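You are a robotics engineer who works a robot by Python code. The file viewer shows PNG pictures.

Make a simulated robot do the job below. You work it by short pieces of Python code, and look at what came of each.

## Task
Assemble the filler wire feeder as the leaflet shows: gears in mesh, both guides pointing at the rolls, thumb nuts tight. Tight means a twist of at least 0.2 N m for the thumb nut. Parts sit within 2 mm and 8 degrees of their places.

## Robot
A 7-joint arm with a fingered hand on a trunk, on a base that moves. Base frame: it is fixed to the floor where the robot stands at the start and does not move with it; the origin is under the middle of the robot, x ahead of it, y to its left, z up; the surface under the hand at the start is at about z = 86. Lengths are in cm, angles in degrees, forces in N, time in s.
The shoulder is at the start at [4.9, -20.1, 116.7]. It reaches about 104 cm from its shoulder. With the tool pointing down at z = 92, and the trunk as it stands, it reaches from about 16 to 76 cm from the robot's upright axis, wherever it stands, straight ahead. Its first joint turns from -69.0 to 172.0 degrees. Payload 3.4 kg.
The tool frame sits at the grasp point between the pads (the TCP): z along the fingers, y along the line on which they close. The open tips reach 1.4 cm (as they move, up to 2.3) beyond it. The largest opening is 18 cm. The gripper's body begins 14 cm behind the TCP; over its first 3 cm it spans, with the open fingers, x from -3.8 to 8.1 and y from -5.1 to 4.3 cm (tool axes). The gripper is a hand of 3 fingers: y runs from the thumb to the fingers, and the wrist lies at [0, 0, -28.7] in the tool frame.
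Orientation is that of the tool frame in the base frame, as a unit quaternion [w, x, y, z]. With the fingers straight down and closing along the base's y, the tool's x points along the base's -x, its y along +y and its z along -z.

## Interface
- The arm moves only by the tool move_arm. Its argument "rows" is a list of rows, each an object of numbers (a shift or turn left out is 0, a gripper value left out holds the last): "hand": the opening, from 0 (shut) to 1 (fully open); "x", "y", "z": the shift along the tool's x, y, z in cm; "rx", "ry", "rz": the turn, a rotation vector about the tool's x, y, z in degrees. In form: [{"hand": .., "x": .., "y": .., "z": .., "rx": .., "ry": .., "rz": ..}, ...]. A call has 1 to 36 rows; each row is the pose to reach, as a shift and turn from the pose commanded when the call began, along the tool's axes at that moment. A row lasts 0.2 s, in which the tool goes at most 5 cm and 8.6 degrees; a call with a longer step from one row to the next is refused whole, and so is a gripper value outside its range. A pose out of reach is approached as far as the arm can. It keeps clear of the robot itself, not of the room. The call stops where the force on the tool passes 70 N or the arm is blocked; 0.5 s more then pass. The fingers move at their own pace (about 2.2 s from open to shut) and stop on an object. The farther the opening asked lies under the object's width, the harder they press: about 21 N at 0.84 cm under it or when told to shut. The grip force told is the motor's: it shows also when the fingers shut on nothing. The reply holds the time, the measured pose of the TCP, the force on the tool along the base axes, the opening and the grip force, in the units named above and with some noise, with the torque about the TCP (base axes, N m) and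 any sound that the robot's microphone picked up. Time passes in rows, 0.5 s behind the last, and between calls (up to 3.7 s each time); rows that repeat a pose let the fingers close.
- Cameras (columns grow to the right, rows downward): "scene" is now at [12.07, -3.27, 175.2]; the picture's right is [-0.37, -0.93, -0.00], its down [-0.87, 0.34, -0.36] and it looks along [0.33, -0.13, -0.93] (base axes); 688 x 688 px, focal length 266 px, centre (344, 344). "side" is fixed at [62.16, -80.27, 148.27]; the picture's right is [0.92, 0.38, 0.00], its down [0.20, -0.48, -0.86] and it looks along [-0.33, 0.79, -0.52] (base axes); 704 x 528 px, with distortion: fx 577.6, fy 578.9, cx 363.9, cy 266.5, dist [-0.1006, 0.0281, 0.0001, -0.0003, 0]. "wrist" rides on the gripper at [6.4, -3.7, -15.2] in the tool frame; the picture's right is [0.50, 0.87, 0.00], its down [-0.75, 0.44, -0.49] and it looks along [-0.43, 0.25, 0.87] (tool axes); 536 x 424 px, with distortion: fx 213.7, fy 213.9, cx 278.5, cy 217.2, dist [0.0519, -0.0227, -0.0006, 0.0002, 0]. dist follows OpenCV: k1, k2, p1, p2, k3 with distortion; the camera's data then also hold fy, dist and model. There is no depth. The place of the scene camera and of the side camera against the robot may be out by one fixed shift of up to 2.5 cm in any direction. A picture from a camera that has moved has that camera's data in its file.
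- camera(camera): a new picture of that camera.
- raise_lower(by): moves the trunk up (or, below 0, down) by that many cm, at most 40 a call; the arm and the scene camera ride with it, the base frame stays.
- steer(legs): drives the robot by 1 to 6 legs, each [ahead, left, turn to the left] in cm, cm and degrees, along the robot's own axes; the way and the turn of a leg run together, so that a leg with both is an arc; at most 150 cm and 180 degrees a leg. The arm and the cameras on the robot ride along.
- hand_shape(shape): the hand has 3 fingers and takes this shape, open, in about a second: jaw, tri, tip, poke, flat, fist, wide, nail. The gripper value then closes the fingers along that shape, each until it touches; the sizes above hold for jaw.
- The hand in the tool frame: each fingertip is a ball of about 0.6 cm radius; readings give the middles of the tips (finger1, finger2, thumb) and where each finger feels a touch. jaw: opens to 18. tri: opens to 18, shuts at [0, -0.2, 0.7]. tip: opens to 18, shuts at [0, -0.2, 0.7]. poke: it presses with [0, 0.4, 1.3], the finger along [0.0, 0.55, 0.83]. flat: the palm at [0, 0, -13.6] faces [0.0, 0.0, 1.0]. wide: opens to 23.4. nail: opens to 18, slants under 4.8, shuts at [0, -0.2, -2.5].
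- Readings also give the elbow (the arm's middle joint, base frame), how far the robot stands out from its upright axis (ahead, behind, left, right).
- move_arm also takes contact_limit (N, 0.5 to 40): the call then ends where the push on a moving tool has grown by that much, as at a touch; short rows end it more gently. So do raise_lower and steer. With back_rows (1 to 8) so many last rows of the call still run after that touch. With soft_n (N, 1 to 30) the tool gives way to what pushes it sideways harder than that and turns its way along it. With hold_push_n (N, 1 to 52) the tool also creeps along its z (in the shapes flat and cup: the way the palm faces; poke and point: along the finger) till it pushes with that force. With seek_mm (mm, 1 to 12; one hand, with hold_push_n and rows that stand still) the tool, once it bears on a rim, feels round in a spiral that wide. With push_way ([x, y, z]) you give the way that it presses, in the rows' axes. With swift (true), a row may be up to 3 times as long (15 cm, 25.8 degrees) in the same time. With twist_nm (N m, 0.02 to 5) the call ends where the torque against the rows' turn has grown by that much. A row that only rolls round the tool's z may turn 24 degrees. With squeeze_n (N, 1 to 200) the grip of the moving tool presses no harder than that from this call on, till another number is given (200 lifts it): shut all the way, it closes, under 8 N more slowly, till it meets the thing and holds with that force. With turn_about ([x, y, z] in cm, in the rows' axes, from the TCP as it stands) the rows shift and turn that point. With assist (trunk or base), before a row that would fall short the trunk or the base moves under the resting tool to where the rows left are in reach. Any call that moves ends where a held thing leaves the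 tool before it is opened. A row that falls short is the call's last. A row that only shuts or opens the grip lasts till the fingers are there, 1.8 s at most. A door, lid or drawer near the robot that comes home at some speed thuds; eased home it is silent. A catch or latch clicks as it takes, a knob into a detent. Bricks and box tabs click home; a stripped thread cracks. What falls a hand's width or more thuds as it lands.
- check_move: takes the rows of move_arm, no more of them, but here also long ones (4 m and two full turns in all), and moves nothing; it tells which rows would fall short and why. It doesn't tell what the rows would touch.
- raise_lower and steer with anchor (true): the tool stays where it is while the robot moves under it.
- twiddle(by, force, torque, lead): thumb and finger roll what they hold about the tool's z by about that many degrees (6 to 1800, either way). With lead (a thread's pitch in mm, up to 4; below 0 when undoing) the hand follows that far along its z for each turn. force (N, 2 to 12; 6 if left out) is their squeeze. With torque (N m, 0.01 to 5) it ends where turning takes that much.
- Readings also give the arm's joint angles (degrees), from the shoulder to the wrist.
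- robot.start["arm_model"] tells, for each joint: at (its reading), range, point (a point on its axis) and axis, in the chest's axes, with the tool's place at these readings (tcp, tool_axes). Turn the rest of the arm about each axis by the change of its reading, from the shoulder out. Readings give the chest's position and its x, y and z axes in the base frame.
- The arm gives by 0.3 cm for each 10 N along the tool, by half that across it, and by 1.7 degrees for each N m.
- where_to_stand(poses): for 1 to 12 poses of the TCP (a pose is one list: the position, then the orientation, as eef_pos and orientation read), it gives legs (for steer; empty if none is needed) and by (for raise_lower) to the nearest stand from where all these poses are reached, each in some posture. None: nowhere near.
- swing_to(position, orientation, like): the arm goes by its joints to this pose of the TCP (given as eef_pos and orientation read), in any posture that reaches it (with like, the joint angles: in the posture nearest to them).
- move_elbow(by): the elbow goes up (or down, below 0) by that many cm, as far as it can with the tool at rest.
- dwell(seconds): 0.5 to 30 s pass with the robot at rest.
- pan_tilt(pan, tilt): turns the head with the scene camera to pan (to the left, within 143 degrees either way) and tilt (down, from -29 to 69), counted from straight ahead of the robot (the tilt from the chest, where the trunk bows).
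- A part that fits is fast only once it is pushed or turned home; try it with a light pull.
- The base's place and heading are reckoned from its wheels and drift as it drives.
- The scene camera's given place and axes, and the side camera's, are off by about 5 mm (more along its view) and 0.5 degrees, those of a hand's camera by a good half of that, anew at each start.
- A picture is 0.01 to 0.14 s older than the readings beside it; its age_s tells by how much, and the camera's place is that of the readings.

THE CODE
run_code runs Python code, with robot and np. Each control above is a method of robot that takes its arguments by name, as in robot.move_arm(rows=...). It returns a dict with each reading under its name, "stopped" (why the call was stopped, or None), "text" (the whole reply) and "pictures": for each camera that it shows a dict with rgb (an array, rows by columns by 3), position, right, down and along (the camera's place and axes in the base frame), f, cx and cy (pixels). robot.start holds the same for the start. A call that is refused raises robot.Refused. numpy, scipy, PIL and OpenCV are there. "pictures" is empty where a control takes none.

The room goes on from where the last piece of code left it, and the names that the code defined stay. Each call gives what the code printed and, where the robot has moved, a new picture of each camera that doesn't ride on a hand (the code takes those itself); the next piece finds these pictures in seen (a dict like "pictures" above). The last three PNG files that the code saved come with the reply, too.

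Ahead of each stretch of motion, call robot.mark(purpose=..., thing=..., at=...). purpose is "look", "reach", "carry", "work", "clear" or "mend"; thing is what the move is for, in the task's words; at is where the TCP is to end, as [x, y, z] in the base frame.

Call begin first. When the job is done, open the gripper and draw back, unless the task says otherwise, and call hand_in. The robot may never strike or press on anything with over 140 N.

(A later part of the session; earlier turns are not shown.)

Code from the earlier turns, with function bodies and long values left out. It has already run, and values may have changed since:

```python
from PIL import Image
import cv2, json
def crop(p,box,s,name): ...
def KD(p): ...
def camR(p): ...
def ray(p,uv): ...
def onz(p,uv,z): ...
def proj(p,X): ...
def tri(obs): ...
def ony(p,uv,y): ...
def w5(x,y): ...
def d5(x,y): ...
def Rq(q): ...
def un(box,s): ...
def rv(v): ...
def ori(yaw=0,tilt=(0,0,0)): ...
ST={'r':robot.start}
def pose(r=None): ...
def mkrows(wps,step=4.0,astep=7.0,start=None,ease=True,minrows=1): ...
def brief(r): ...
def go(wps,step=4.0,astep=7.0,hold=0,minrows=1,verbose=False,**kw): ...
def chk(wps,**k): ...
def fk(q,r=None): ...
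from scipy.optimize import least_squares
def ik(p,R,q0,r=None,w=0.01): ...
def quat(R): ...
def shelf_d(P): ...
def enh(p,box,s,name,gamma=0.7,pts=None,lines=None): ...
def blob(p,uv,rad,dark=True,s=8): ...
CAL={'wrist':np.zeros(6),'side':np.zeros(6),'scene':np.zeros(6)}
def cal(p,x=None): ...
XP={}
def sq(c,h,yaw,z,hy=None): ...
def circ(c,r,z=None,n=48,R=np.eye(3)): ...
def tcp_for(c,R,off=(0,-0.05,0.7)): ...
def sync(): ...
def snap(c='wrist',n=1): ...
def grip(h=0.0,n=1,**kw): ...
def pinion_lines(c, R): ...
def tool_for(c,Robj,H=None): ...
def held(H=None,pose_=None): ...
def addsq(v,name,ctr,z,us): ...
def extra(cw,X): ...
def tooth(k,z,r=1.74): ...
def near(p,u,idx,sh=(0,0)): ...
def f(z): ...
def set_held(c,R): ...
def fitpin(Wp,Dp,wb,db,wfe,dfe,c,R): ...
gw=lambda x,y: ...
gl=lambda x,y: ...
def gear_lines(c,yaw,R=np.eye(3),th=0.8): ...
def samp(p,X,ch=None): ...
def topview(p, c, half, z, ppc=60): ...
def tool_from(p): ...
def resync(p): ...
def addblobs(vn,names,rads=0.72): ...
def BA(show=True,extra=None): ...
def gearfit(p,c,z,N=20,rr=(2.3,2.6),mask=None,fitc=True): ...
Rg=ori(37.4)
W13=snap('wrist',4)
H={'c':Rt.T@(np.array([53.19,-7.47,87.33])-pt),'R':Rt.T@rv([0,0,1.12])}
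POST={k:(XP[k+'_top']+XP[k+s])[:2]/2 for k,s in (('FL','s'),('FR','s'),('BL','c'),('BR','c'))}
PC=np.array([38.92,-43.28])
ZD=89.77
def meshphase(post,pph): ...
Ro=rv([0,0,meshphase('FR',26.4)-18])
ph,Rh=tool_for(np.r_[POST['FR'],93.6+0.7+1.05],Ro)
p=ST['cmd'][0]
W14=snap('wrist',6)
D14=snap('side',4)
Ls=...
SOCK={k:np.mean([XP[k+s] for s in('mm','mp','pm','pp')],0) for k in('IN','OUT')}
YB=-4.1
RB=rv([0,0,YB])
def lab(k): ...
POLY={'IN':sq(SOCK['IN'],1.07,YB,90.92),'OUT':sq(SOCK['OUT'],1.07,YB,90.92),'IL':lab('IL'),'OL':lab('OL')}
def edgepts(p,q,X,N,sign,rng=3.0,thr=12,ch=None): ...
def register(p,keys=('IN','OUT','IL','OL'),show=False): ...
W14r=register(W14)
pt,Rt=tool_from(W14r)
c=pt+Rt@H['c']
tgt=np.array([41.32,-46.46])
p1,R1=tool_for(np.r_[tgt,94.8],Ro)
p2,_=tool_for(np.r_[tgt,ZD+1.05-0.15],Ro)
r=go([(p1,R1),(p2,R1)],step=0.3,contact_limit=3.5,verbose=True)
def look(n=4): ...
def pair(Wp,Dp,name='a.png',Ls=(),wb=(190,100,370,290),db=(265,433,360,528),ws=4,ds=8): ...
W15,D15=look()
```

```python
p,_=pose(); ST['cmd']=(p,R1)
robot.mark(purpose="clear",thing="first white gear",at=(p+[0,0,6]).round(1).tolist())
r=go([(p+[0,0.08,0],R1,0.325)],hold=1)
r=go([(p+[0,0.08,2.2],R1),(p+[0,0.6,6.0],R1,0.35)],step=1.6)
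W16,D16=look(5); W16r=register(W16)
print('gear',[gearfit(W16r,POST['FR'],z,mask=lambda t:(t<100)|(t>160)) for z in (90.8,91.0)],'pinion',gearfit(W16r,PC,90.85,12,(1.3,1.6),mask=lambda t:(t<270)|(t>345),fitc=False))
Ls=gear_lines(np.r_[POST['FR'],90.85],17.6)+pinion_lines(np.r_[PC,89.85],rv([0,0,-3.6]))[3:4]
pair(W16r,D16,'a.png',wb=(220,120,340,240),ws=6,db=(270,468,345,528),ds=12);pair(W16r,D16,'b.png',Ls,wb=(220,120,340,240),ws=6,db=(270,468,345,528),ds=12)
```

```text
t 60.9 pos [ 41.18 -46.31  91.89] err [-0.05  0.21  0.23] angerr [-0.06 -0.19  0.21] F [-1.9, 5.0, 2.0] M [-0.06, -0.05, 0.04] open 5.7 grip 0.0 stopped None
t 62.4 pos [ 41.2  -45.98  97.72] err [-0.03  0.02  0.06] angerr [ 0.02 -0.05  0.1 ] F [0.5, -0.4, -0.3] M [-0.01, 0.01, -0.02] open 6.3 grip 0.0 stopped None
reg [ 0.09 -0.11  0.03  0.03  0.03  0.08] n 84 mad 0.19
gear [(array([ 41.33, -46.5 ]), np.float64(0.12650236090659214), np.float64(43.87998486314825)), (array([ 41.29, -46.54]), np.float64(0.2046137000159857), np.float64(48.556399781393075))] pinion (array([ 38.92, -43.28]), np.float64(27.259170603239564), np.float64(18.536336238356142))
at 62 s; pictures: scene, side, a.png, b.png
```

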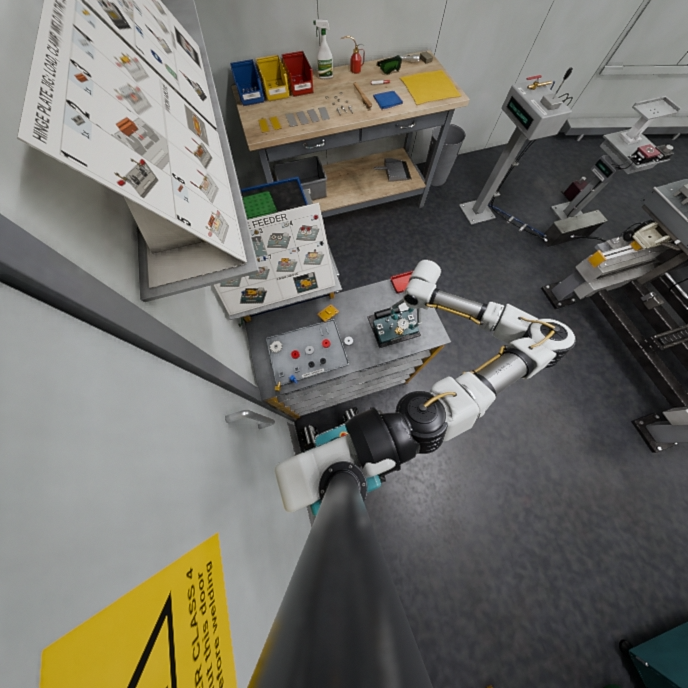

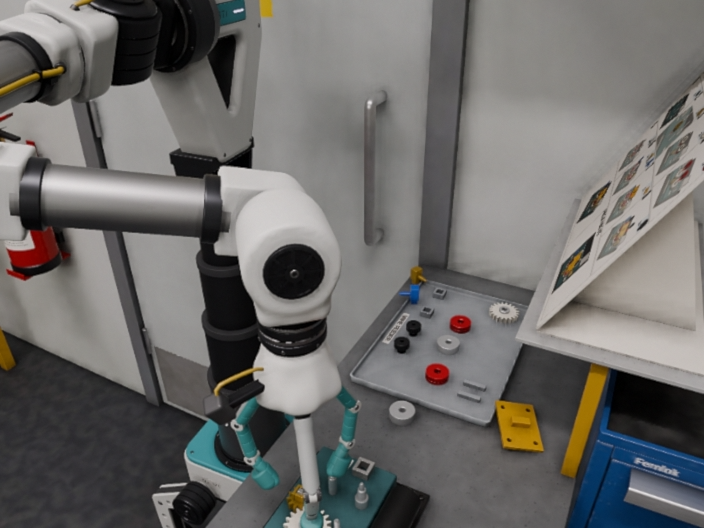

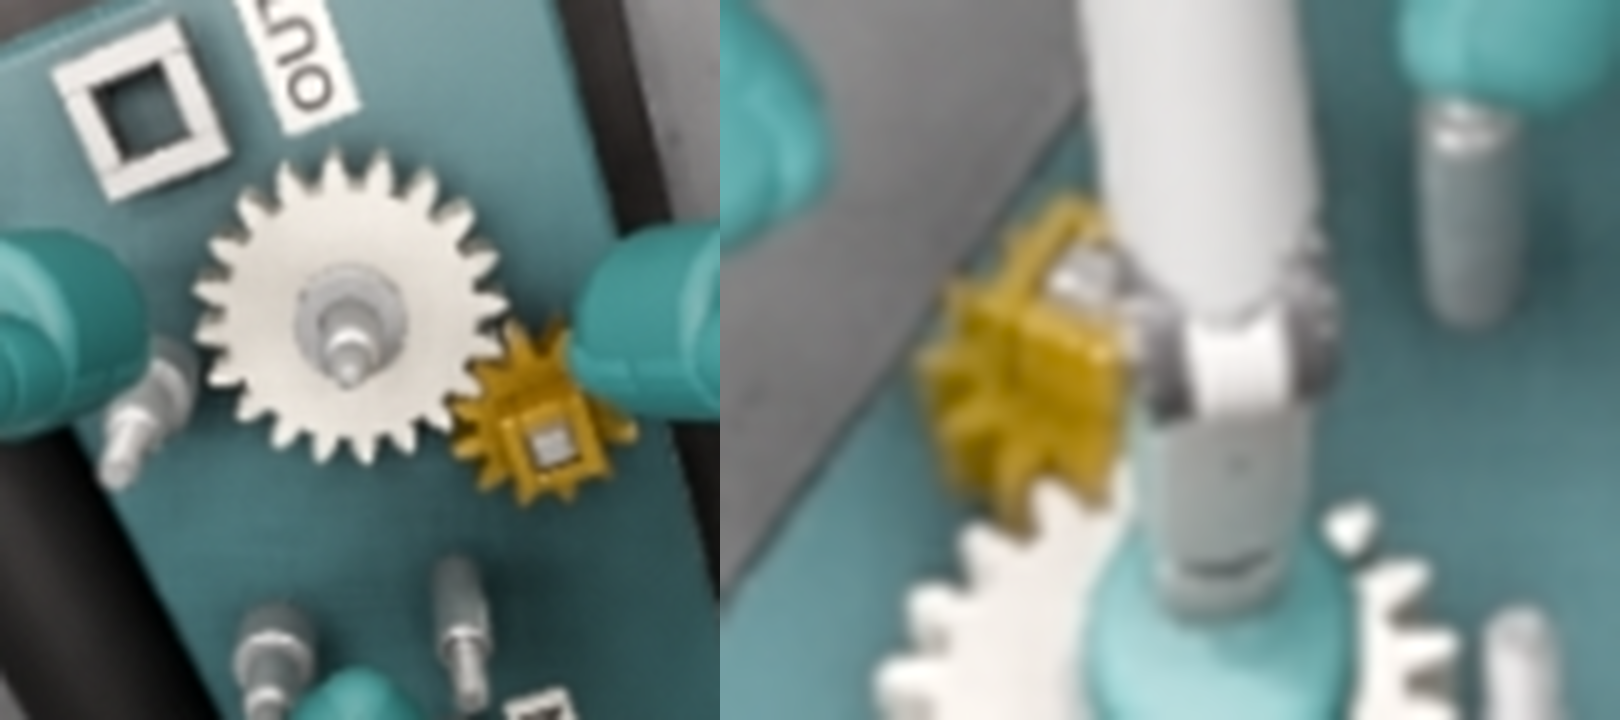

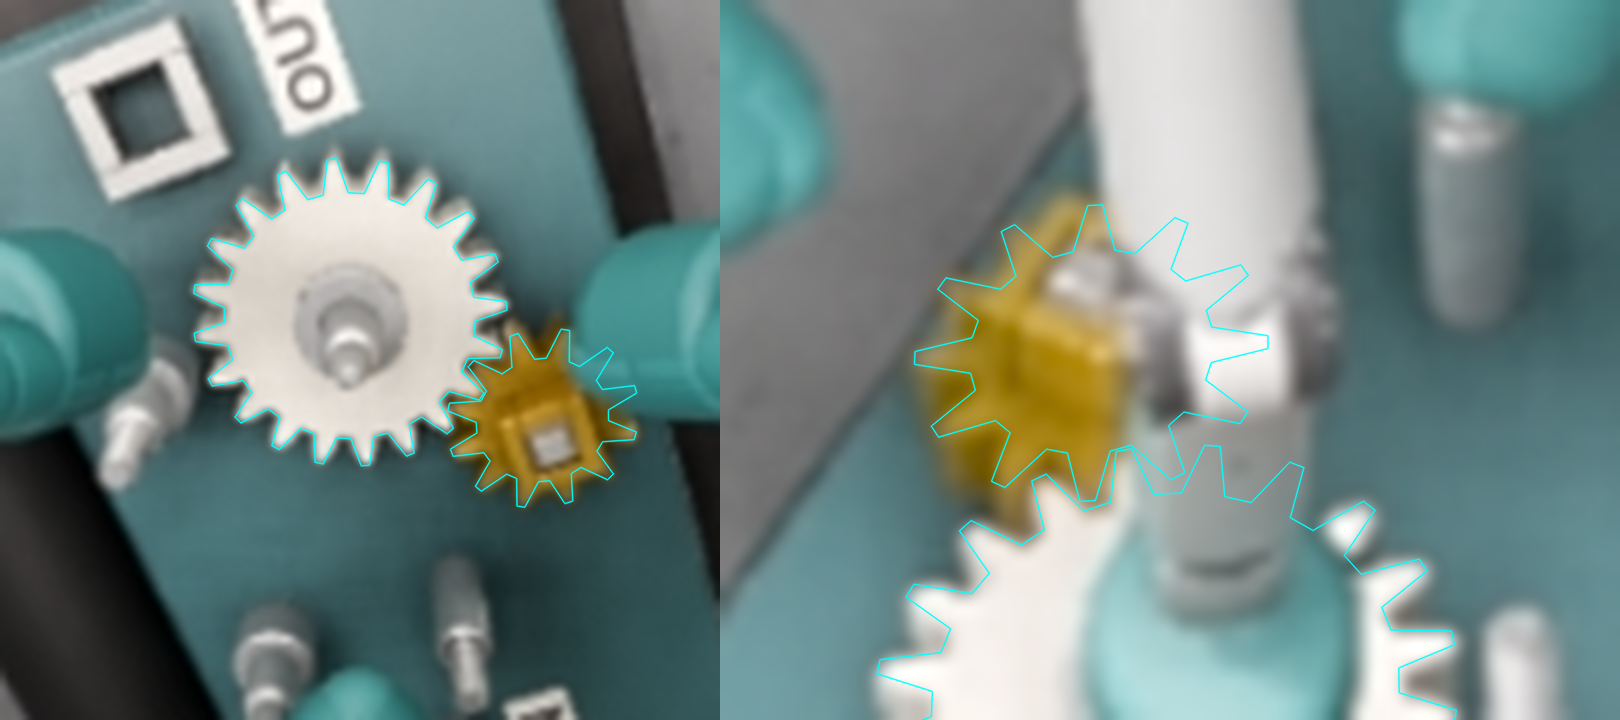

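```python
resync(W16r)
G2=np.array([53.12,9.22]); Rg=ori(2)
robot.mark(purpose="reach",thing="second white gear",at=[53.1,9.2,87.9])
r=go([((43.5,-33,98),ori(28)),((49.5,-6,95),ori(10)),(np.r_[G2+[-0.3,-1.5],91.3],Rg),(np.r_[G2,89.8],Rg)],hold=1); print(r['joint angles'],r['elbow'])
W17,D17=look(4); print(gearfit(W17,G2,87.33,mask=True)); resync(W17)
Image.fromarray(topview(W17,np.r_[G2,0],7,87.3,60)).save('c.png');crop(W17,(0,0,536,424),2,'a.png')
```

```text
tool [ 41.22 -45.96  97.75] [ 41.2  -45.98  97.72]
t 66.4 pos [53.1   9.16 89.53] err [-0.02 -0.06 -0.27] angerr [-0.34 -0.01  0.18] F [0.2, -1.0, 0.3] M [0.02, 0.0, -0.01] open 6.28 grip 0.0 stopped None
[65.2, 10.0, -88.2, 89.5, 65.2, -87.5, -12.4] [37.06, -23.46, 121.47]
(array([53.27,  9.27]), np.float64(1.8354532043435943), np.float64(32.149730454425935))
tool [53.18  9.28 89.56] [53.1   9.16 89.53]
at 66 s; pictures: scene, side, c.png, a.png
```

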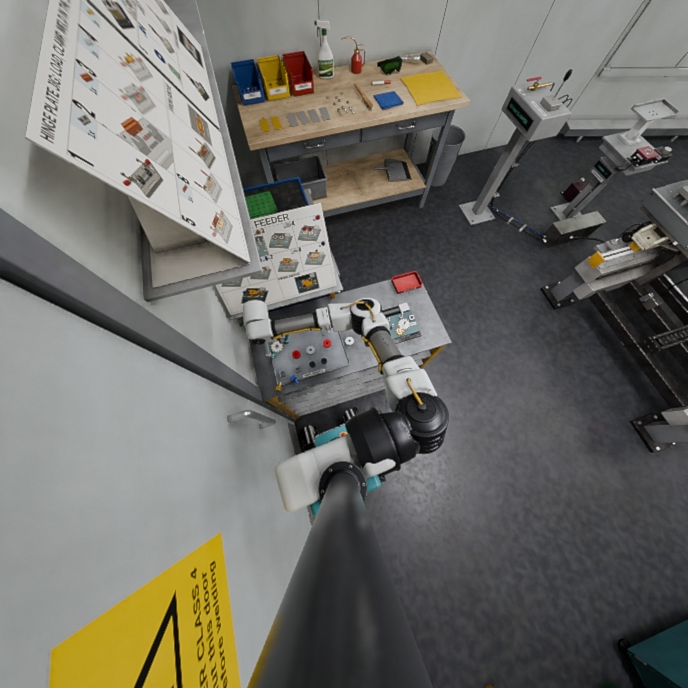

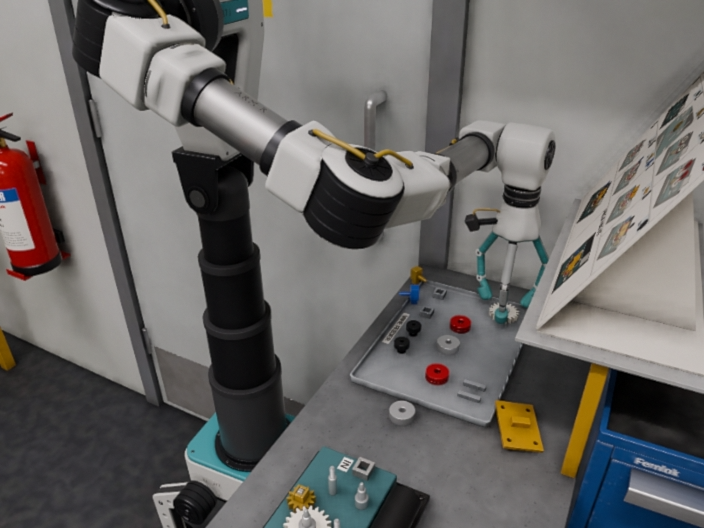

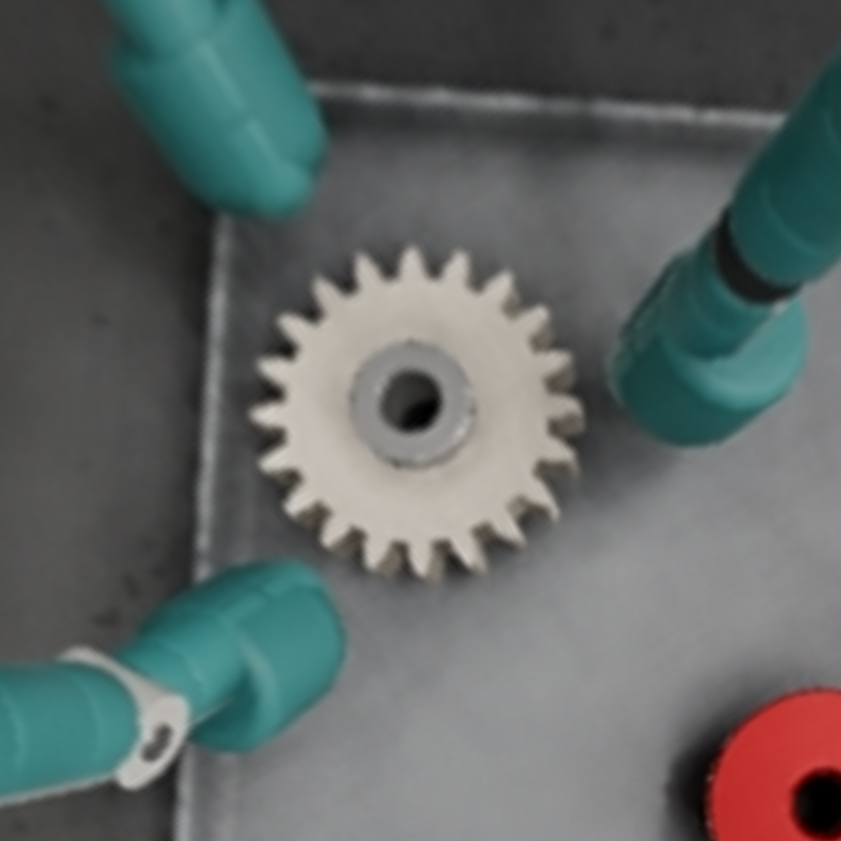

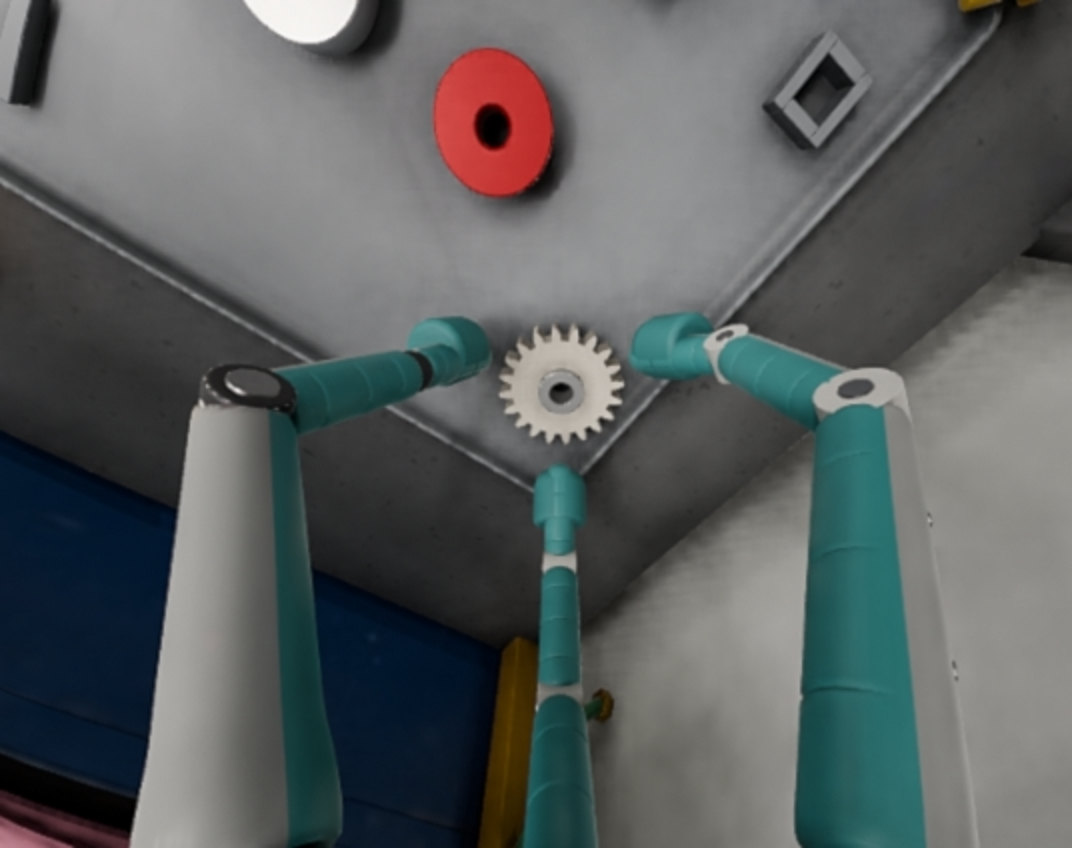

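```python
G2=np.array([53.22,9.2])
r=go([(np.r_[G2,89.0],Rg),(np.r_[G2,87.88],Rg)],step=0.4,contact_limit=3); print(r.get('touch'))
Wt=snap('wrist',2); g_,ph_,am=gearfit(Wt,G2,87.33,mask=True); pt,Rt=tool_from(Wt); print(g_,ph_,am,pt)
if am>20 and np.linalg.norm(g_-pt[:2])<0.35 and r['eef_pos'][2]<88.1:
    r=grip(0,1,squeeze_n=10)
W18,D18=look(4); pt,Rt=tool_from(W18); g_,ph_,am=gearfit(W18,G2,87.33,mask=True); print(pt,g_,ph_,am)
pair(W18,D18,db=(465,270,540,345),ds=10)
```

```text
t 68.0 pos [53.14  9.08 88.04] err [-0.08 -0.12  0.16] angerr [-0.34 -0.01  0.18] F [-0.7, -0.2, 0.3] M [0.0, -0.02, -0.01] open 6.28 grip 0.1 stopped None
None
[53.09  9.22] 1.804089360540494 35.48961164782647 [53.05  9.14 88.1 ]
t 69.3 pos [53.13  9.1  88.03] err [-0.09 -0.1   0.15] angerr [-0.34 -0.01  0.18] F [0.1, -1.0, 0.7] M [0.03, -0.02, -0.03] open 4.81 grip 10.5 stopped None
[[2.61, 1.47, 0.66], [-2.6, 1.52, 0.69], [-0.04, -2.88, 0.72]] ['touch: [[2.37, 1.4, 0.81], [-2.44, 1.42, 0.71], [-0.01, -2.46, 0.66]]']
[53.03  9.16 88.09] [53.03  9.26] 2.40685942950593 29.772700856736492
Traceback (most recent call last):
  File "code52", line 8, in <module>
    pair(W18,D18,db=(465,270,540,345),ds=10)
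    ~~~~^^^^^^^^^^^^^^^^^^^^^^^^^^^^^^^^^^^^
  File "code49", line 9, in pair
    Image.fromarray(np.hstack([enh(Wp,wb,ws,None,gamma=1,lines=[proj(cal(Wp),l) for l in Ls]),enh(Dp,db,ds,None,lines=[proj(cal(Dp),l) for l in Ls])])).save(name)
                    ~~~~~~~~~^^^^^^^^^^^^^^^^^^^^^^^^^^^^^^^^^^^^^^^^^^^^^^^^^^^^^^^^^^^^^^^^^^^^^^^^^^^^^^^^^^^^^^^^^^^^^^^^^^^^^^^^^^^^^^^^^^^^^^^^^
ValueError: all the input array dimensions except for the concatenation axis must match exactly, but along dimension 0, the array at index 0 has size 760 and the array at index 1 has size 750
at 69 s; pictures: scene, side
```

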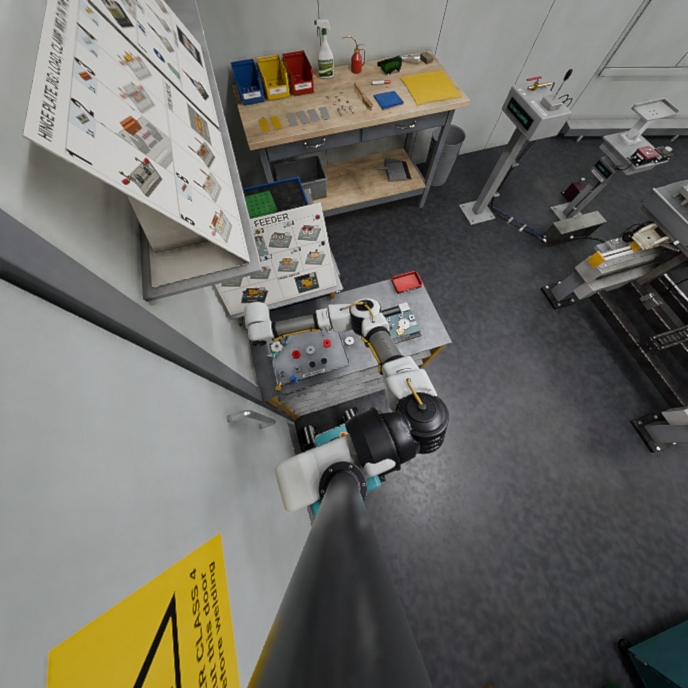

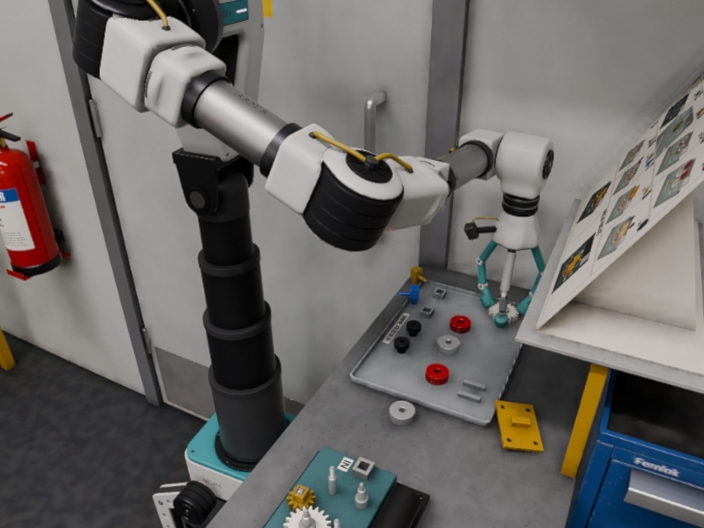

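```python
def hcat(L):
    h=max(a.shape[0] for a in L); return np.hstack([np.pad(a,((0,h-a.shape[0]),(0,0),(0,0))) for a in L])
def pair(Wp,Dp,name='a.png',Ls=(),wb=(190,100,370,290),db=(265,433,360,528),ws=4,ds=8):
    Image.fromarray(hcat([enh(Wp,wb,ws,None,gamma=1,lines=[proj(cal(Wp),l) for l in Ls]),enh(Dp,db,ds,None,lines=[proj(cal(Dp),l) for l in Ls])])).save(name)
H={'c':Rt.T@(np.r_[g_,87.33]-pt),'R':Rt.T@rv([0,0,ph_])}; print(H['c'])
resync(W18); p=ST['cmd'][0]
mp=meshphase('FL',26.6); Ro=rv([0,0,mp]); print(mp)
ph,Rh=tool_for(np.r_[POST['FL'],94.4+0.6+1.05],Ro)
robot.mark(purpose="carry",thing="second white gear",at=(ph-[0,0,4.3]).round(1).tolist())
r=go([(p+[-0.2,-0.1,2.5],Rg),((50,0,94),Rg),((44.5,-26,98.5),Rh),(ph+[0,1.5,1.7],Rh),(ph,Rh)],step=3.5,hold=1)
print(r['fingertips'],r.get('touch'))
W19,D19=look(5); W19r=register(W19)
pt,Rt=tool_from(W19r); c=pt+Rt@H['c']; g_,ph_,am=gearfit(W19r,c,c[2],mask=True); print(pt,c,g_,ph_,am)
Ls=gear_lines(np.r_[g_,c[2]],ph_)+[circ(XP[k],0.25) for k in ('FL_top','BL_top','BR_top','FR_top')]+[sq(PC,0.28,YB,92.07)]
pair(W19r,D19,Ls=Ls)
```

```text
[-0.    0.11  0.76]
tool [53.03  9.16 88.09] [53.13  9.1  88.03]
10.7894632278921
t 73.4 pos [ 41.76 -40.64  96.49] err [-0.02 -0.09 -0.32] angerr [ 0.3  0.2 -0.4] F [-0.3, -0.3, -0.3] M [0.01, -0.03, -0.02] open 4.78 grip 9.6 stopped None
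[[2.48, 1.51, 0.66], [-2.6, 1.52, 0.69], [-0.04, -2.88, 0.72]] [[2.35, 1.37, 0.85], [-2.42, 1.32, 0.74], [0.09, -2.53, 0.71]]
reg [ 0.09  0.1   0.05 -0.1   0.04  0.08] n 66 mad 0.15
[ 41.71 -40.49  96.42] [ 41.69 -40.38  95.65] [ 41.7  -40.43] 10.102766503437579 31.633296760258034
at 73 s; pictures: scene, side, a.png
```

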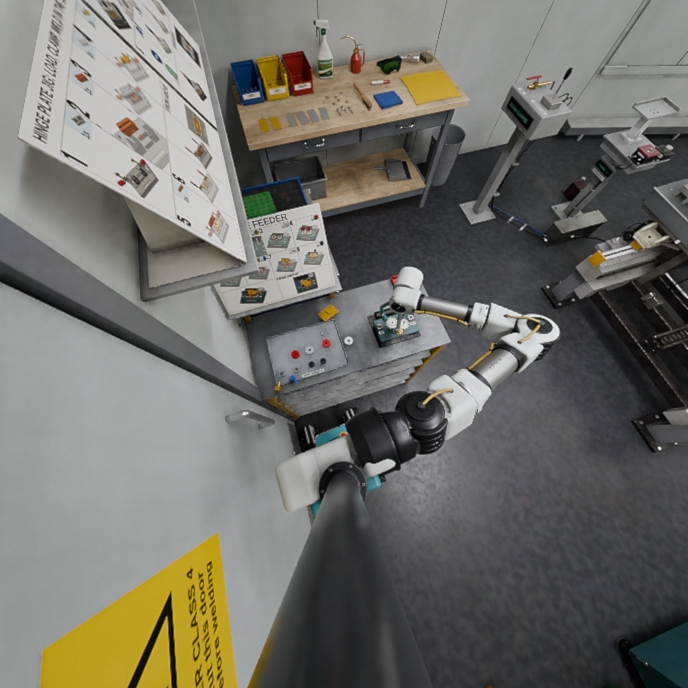

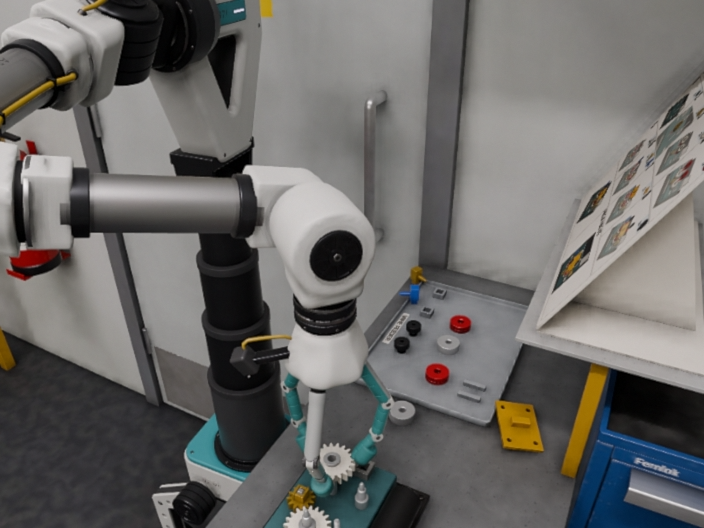

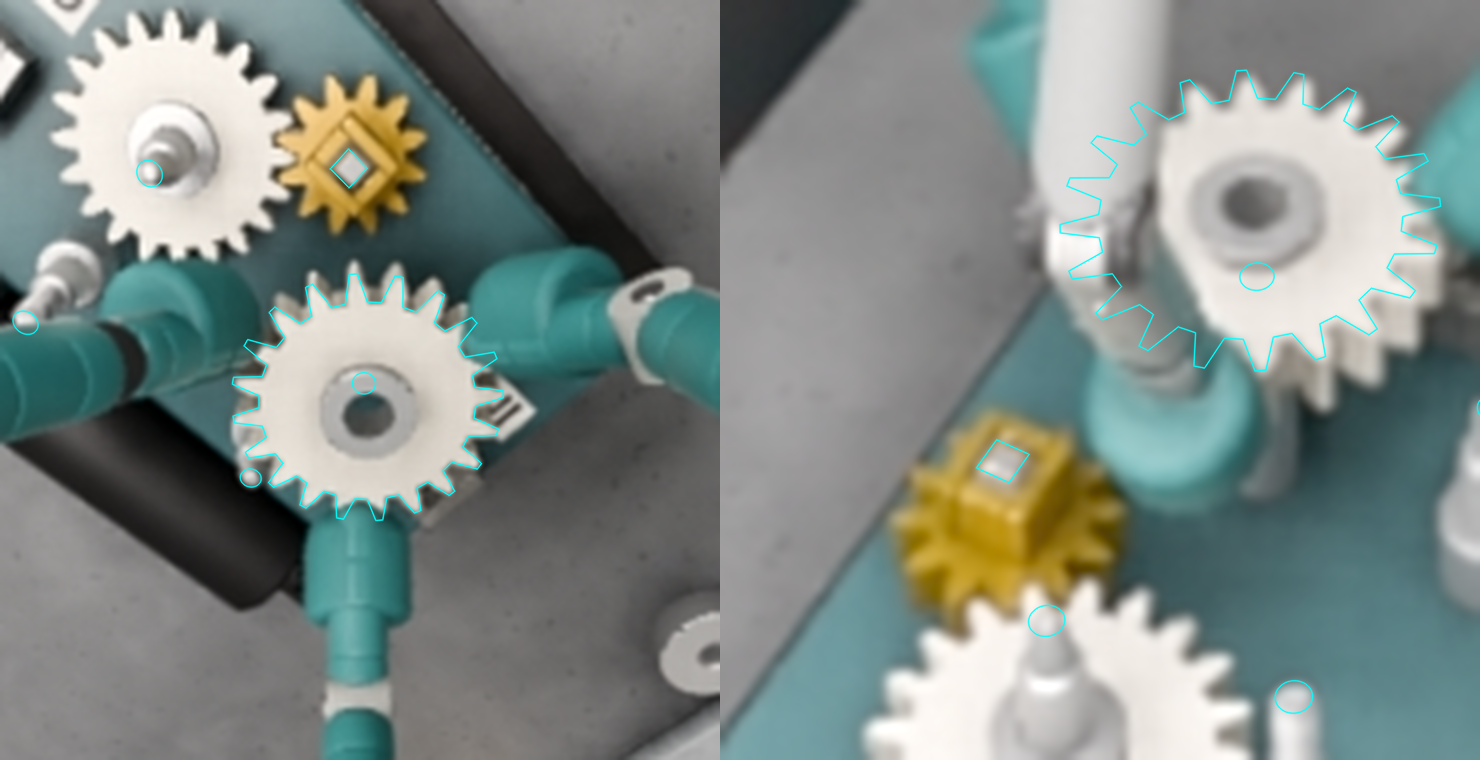

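```python
pc_,pph,_=gearfit(W19r,PC,90.85,12,(1.3,1.6),mask=lambda t:(t<270)|(t>345)); print(pc_,pph); mp=meshphase('FL',pph); Ro=rv([0,0,mp]); print(mp)
ST['cmd']=(pt,Rt); set_held(np.r_[g_,c[2]],rv([0,0,ph_]))
tgt=POST['FL']+[-0.02,0.0]
p1,R1=tool_for(np.r_[tgt,95.2],Ro);p2,_=tool_for(np.r_[tgt,91.4],Ro)
r=go([(p1,R1),(p2,R1)],step=0.35,contact_limit=3); print(r.get('touch'))
print('teeth top',held()[0])
W20,D20=look();pair(W20,D20)
```

```text
[ 38.9  -43.24] 26.47109332155019
10.866807234961982
t 75.8 pos [ 41.71 -40.48  94.23] err [-0.05  0.03  2.07] angerr [-0.    0.09  0.05] F [-1.5, 0.1, -0.8] M [0.01, 0.05, -0.01] open 4.82 grip 9.5 stopped stopped in row 9: the force on the tool changed by as much as was asked; the commanded pose now lies on the row's line, as far along as the tool got
time_s: 75.8
eef_pos: [41.71, -40.48, 94.23]
orientation: [-0.002, -0.095, 0.995, 0.002]
contact_force: [-1.5, 0.1, -0.8]
moment: [0.01, 0.05, -0.01]
opening: 4.82
finger_force: 9.5
shape: tip
fingertips: [[2.48, 1.51, 0.66], [-2.51, 1.39, 0.64], [-0.04, -2.88, 0.72]]
touch: [[2.41, 1.28, 0.66], [-2.29, 1.2, 0.82], [-0.01, -2.59, 0.68]]
joint angles: [60.3, 80.1, -81.4, 124.0, 73.9, -76.0, -55.4]
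elbow: [10.9, -57.56, 133.01]
joints allow a turn about the tool's z of: [230.0, -110.0]
trunk travel left (down, up): [-48.0, 6.3]
robot x, y, heading: [0.24, -0.25, 0.2]
stands out: [48.0, 25.6, 23.8, 65.6]
chest position: [0.32, -0.84, 137.35]
chest axes: [[1.0, 0.0, -0.0037], [0.0, 1.0, 0.0057], [0.0037, -0.0057, 1.0]]
head pan, tilt: [-21.5, 68.8]
stopped in row 9: the force on the tool changed by as much as was asked; the commanded pose now lies on the row's line, as far along as the tool got
[[2.41, 1.28, 0.66], [-2.29, 1.2, 0.82], [-0.01, -2.59, 0.68]]
teeth top [ 41.7  -40.42  93.47]
at 76 s; pictures: scene, side, a.png
```

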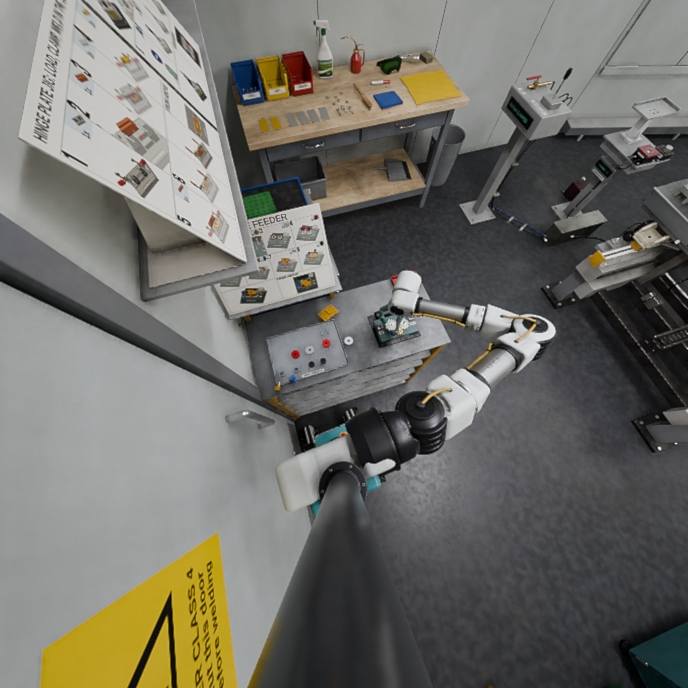

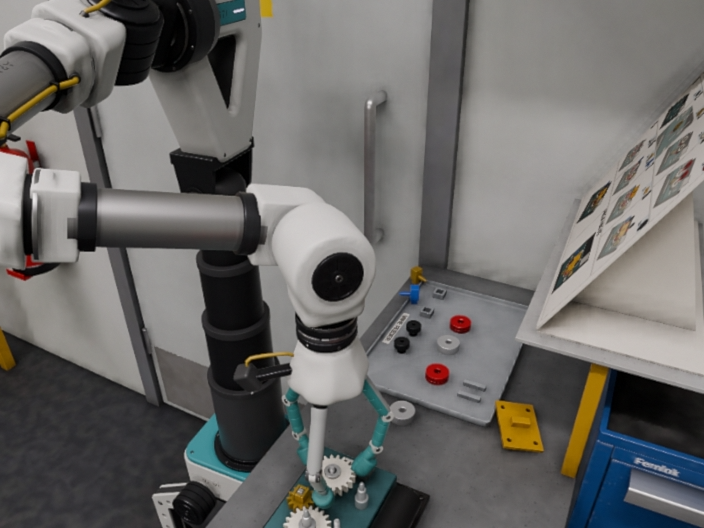

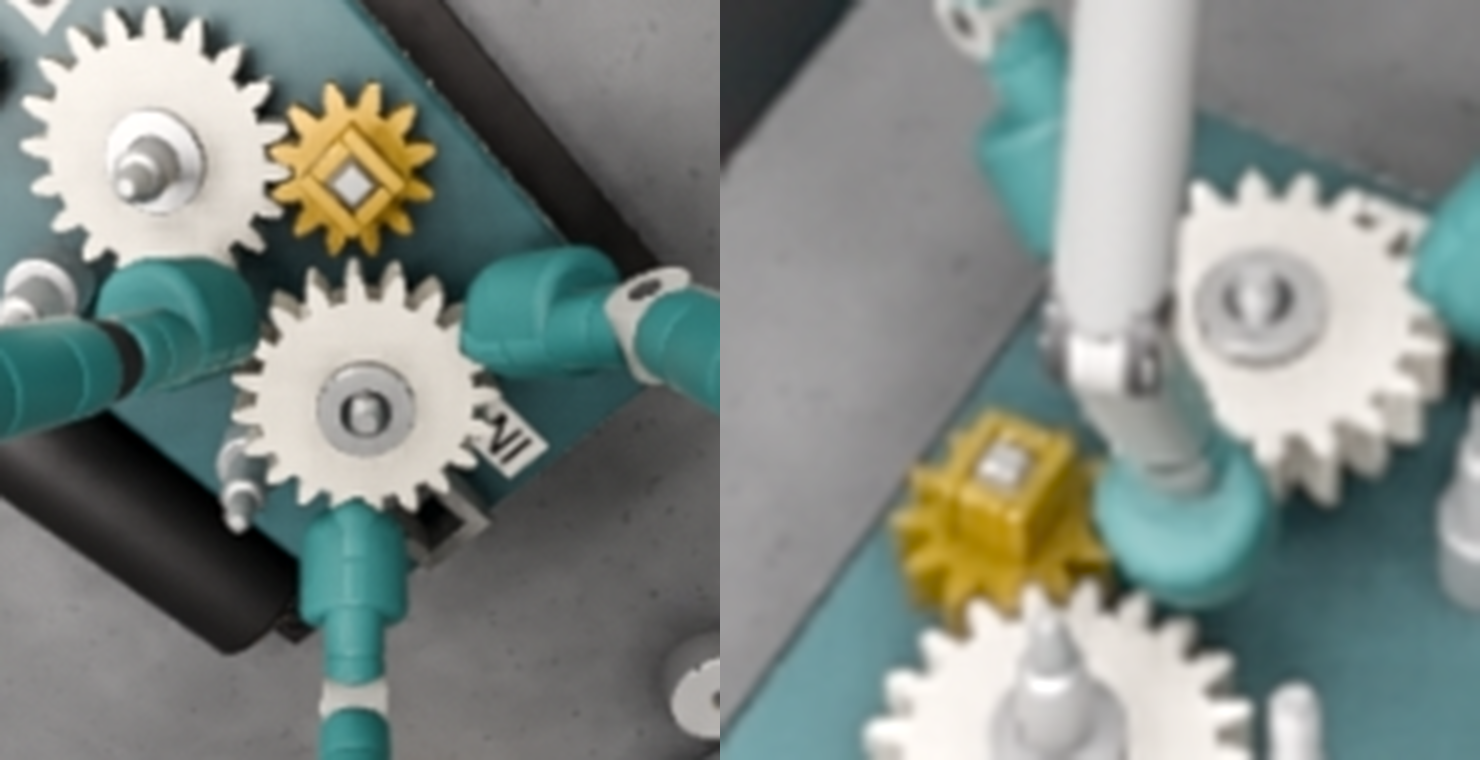

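```python
p=pose()[0]; ST['cmd']=(np.r_[p2[:2],p[2]],R1)
r=go([(p2+[-0.09,0,1.8],R1),(p2+[-0.09,0,0],R1)],step=0.35,contact_limit=4); print(r.get('touch'))
print('teeth top',held()[0])
W20,D20=look();pair(W20,D20)
```

```text
t 77.6 pos [ 41.71 -40.54  92.31] err [ 0.04 -0.03  0.15] angerr [0.11 0.1  0.05] F [-0.7, 2.1, 0.7] M [0.06, 0.03, -0.02] open 4.82 grip 9.8 stopped None
[[2.41, 1.2, 0.73], [-2.47, 1.22, 0.76], [0.02, -2.62, 0.67]]
teeth top [ 41.7  -40.48  91.55]
at 78 s; pictures: scene, side, a.png
```

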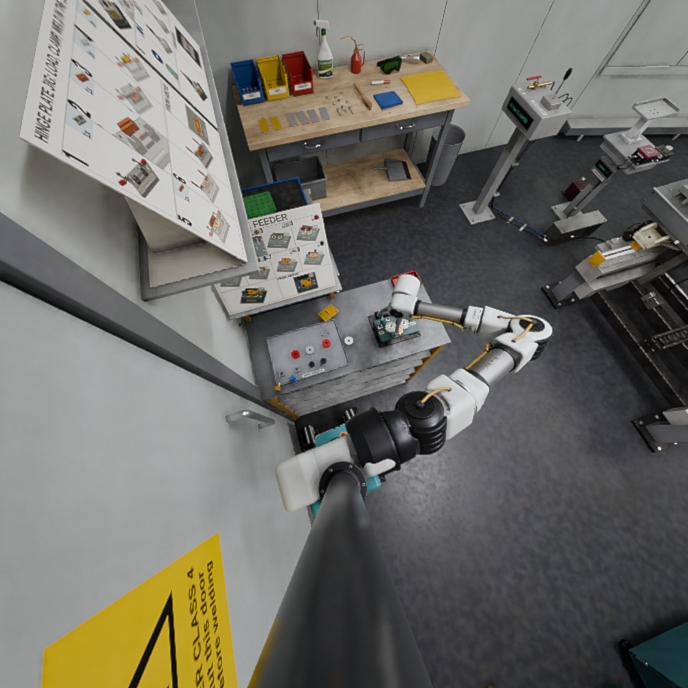

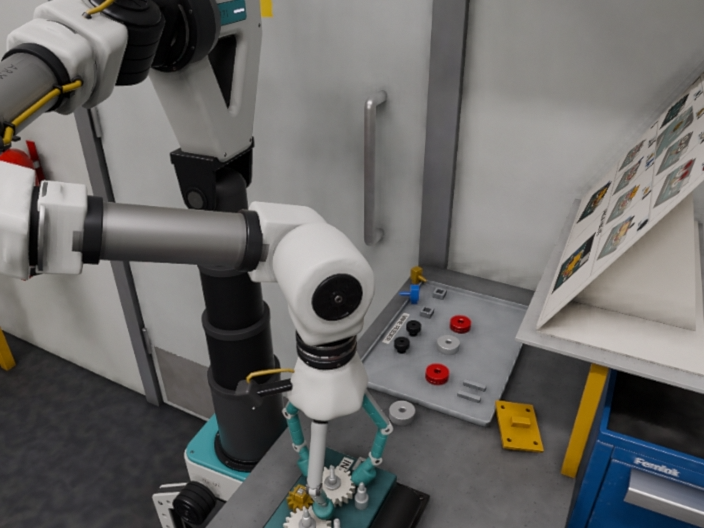

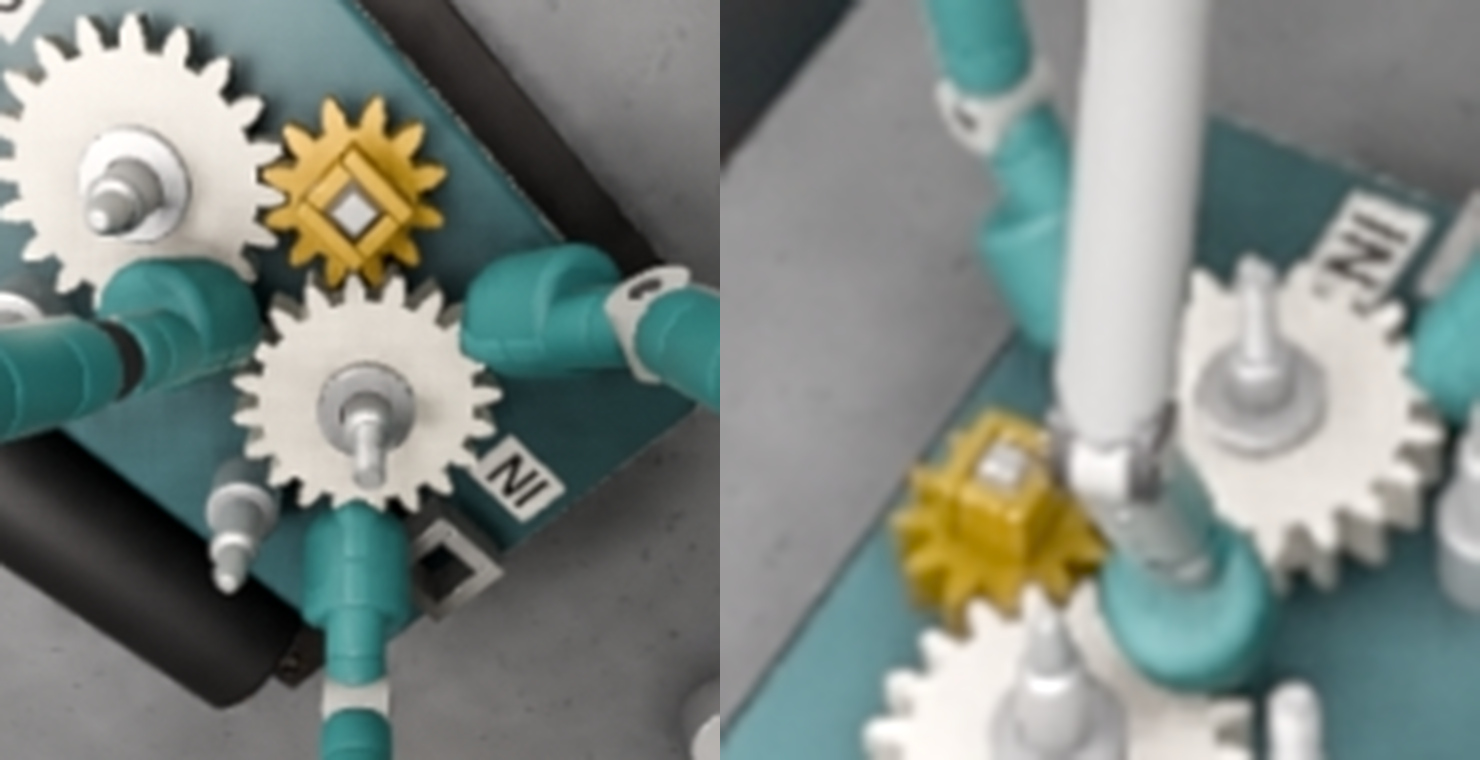

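```python
p=ST['cmd'][0]
robot.mark(purpose="clear",thing="second white gear",at=(p+[0,0,6]).round(1).tolist())
r=go([(p+[0,0.03,0.25],R1,0.32)],hold=1)
r=go([(p+[0,0.05,2.4],R1),(p+[0,0.8,6.0],R1,0.32)],step=1.6)
W21,D21=look(5); W21r=register(W21)
print('gear',[gearfit(W21r,POST['FL'],z,mask=lambda t:(t<200)|(t>250)) for z in (90.85,)])
g_,ph_,_=gearfit(W21r,POST['FL'],90.85,mask=lambda t:(t<200)|(t>250))
Ls=gear_lines(np.r_[POST['FL'],90.85],ph_)+gear_lines(np.r_[POST['FR'],90.85],0.1)+pinion_lines(np.r_[PC,89.85],rv([0,0,-3.6]))[3:4]
pair(W21r,D21,'a.png',wb=(205,95,325,215),ws=6,db=(280,458,365,528),ds=10);pair(W21r,D21,'b.png',Ls,wb=(205,95,325,215),ws=6,db=(280,458,365,528),ds=10)
```

```text
t 78.6 pos [ 41.75 -40.59  92.43] err [ 0.08 -0.11  0.02] angerr [-0.    0.09  0.05] F [0.2, -0.2, 0.3] M [0.03, -0.01, 0.04] open 5.62 grip 0.1 stopped None
t 80.1 pos [ 41.77 -39.76  98.15] err [ 0.1  -0.05 -0.01] angerr [-0.09 -0.15  0.05] F [0.4, -0.1, 0.9] M [0.0, 0.0, 0.01] open 5.85 grip 0.1 stopped None
reg [ 0.05  0.01  0.11 -0.01  0.02  0.05] n 94 mad 0.14
gear [(array([ 41.68, -40.44]), np.float64(12.058055314115697), np.float64(44.8045776564895))]
at 80 s; pictures: scene, side, a.png, b.png
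```

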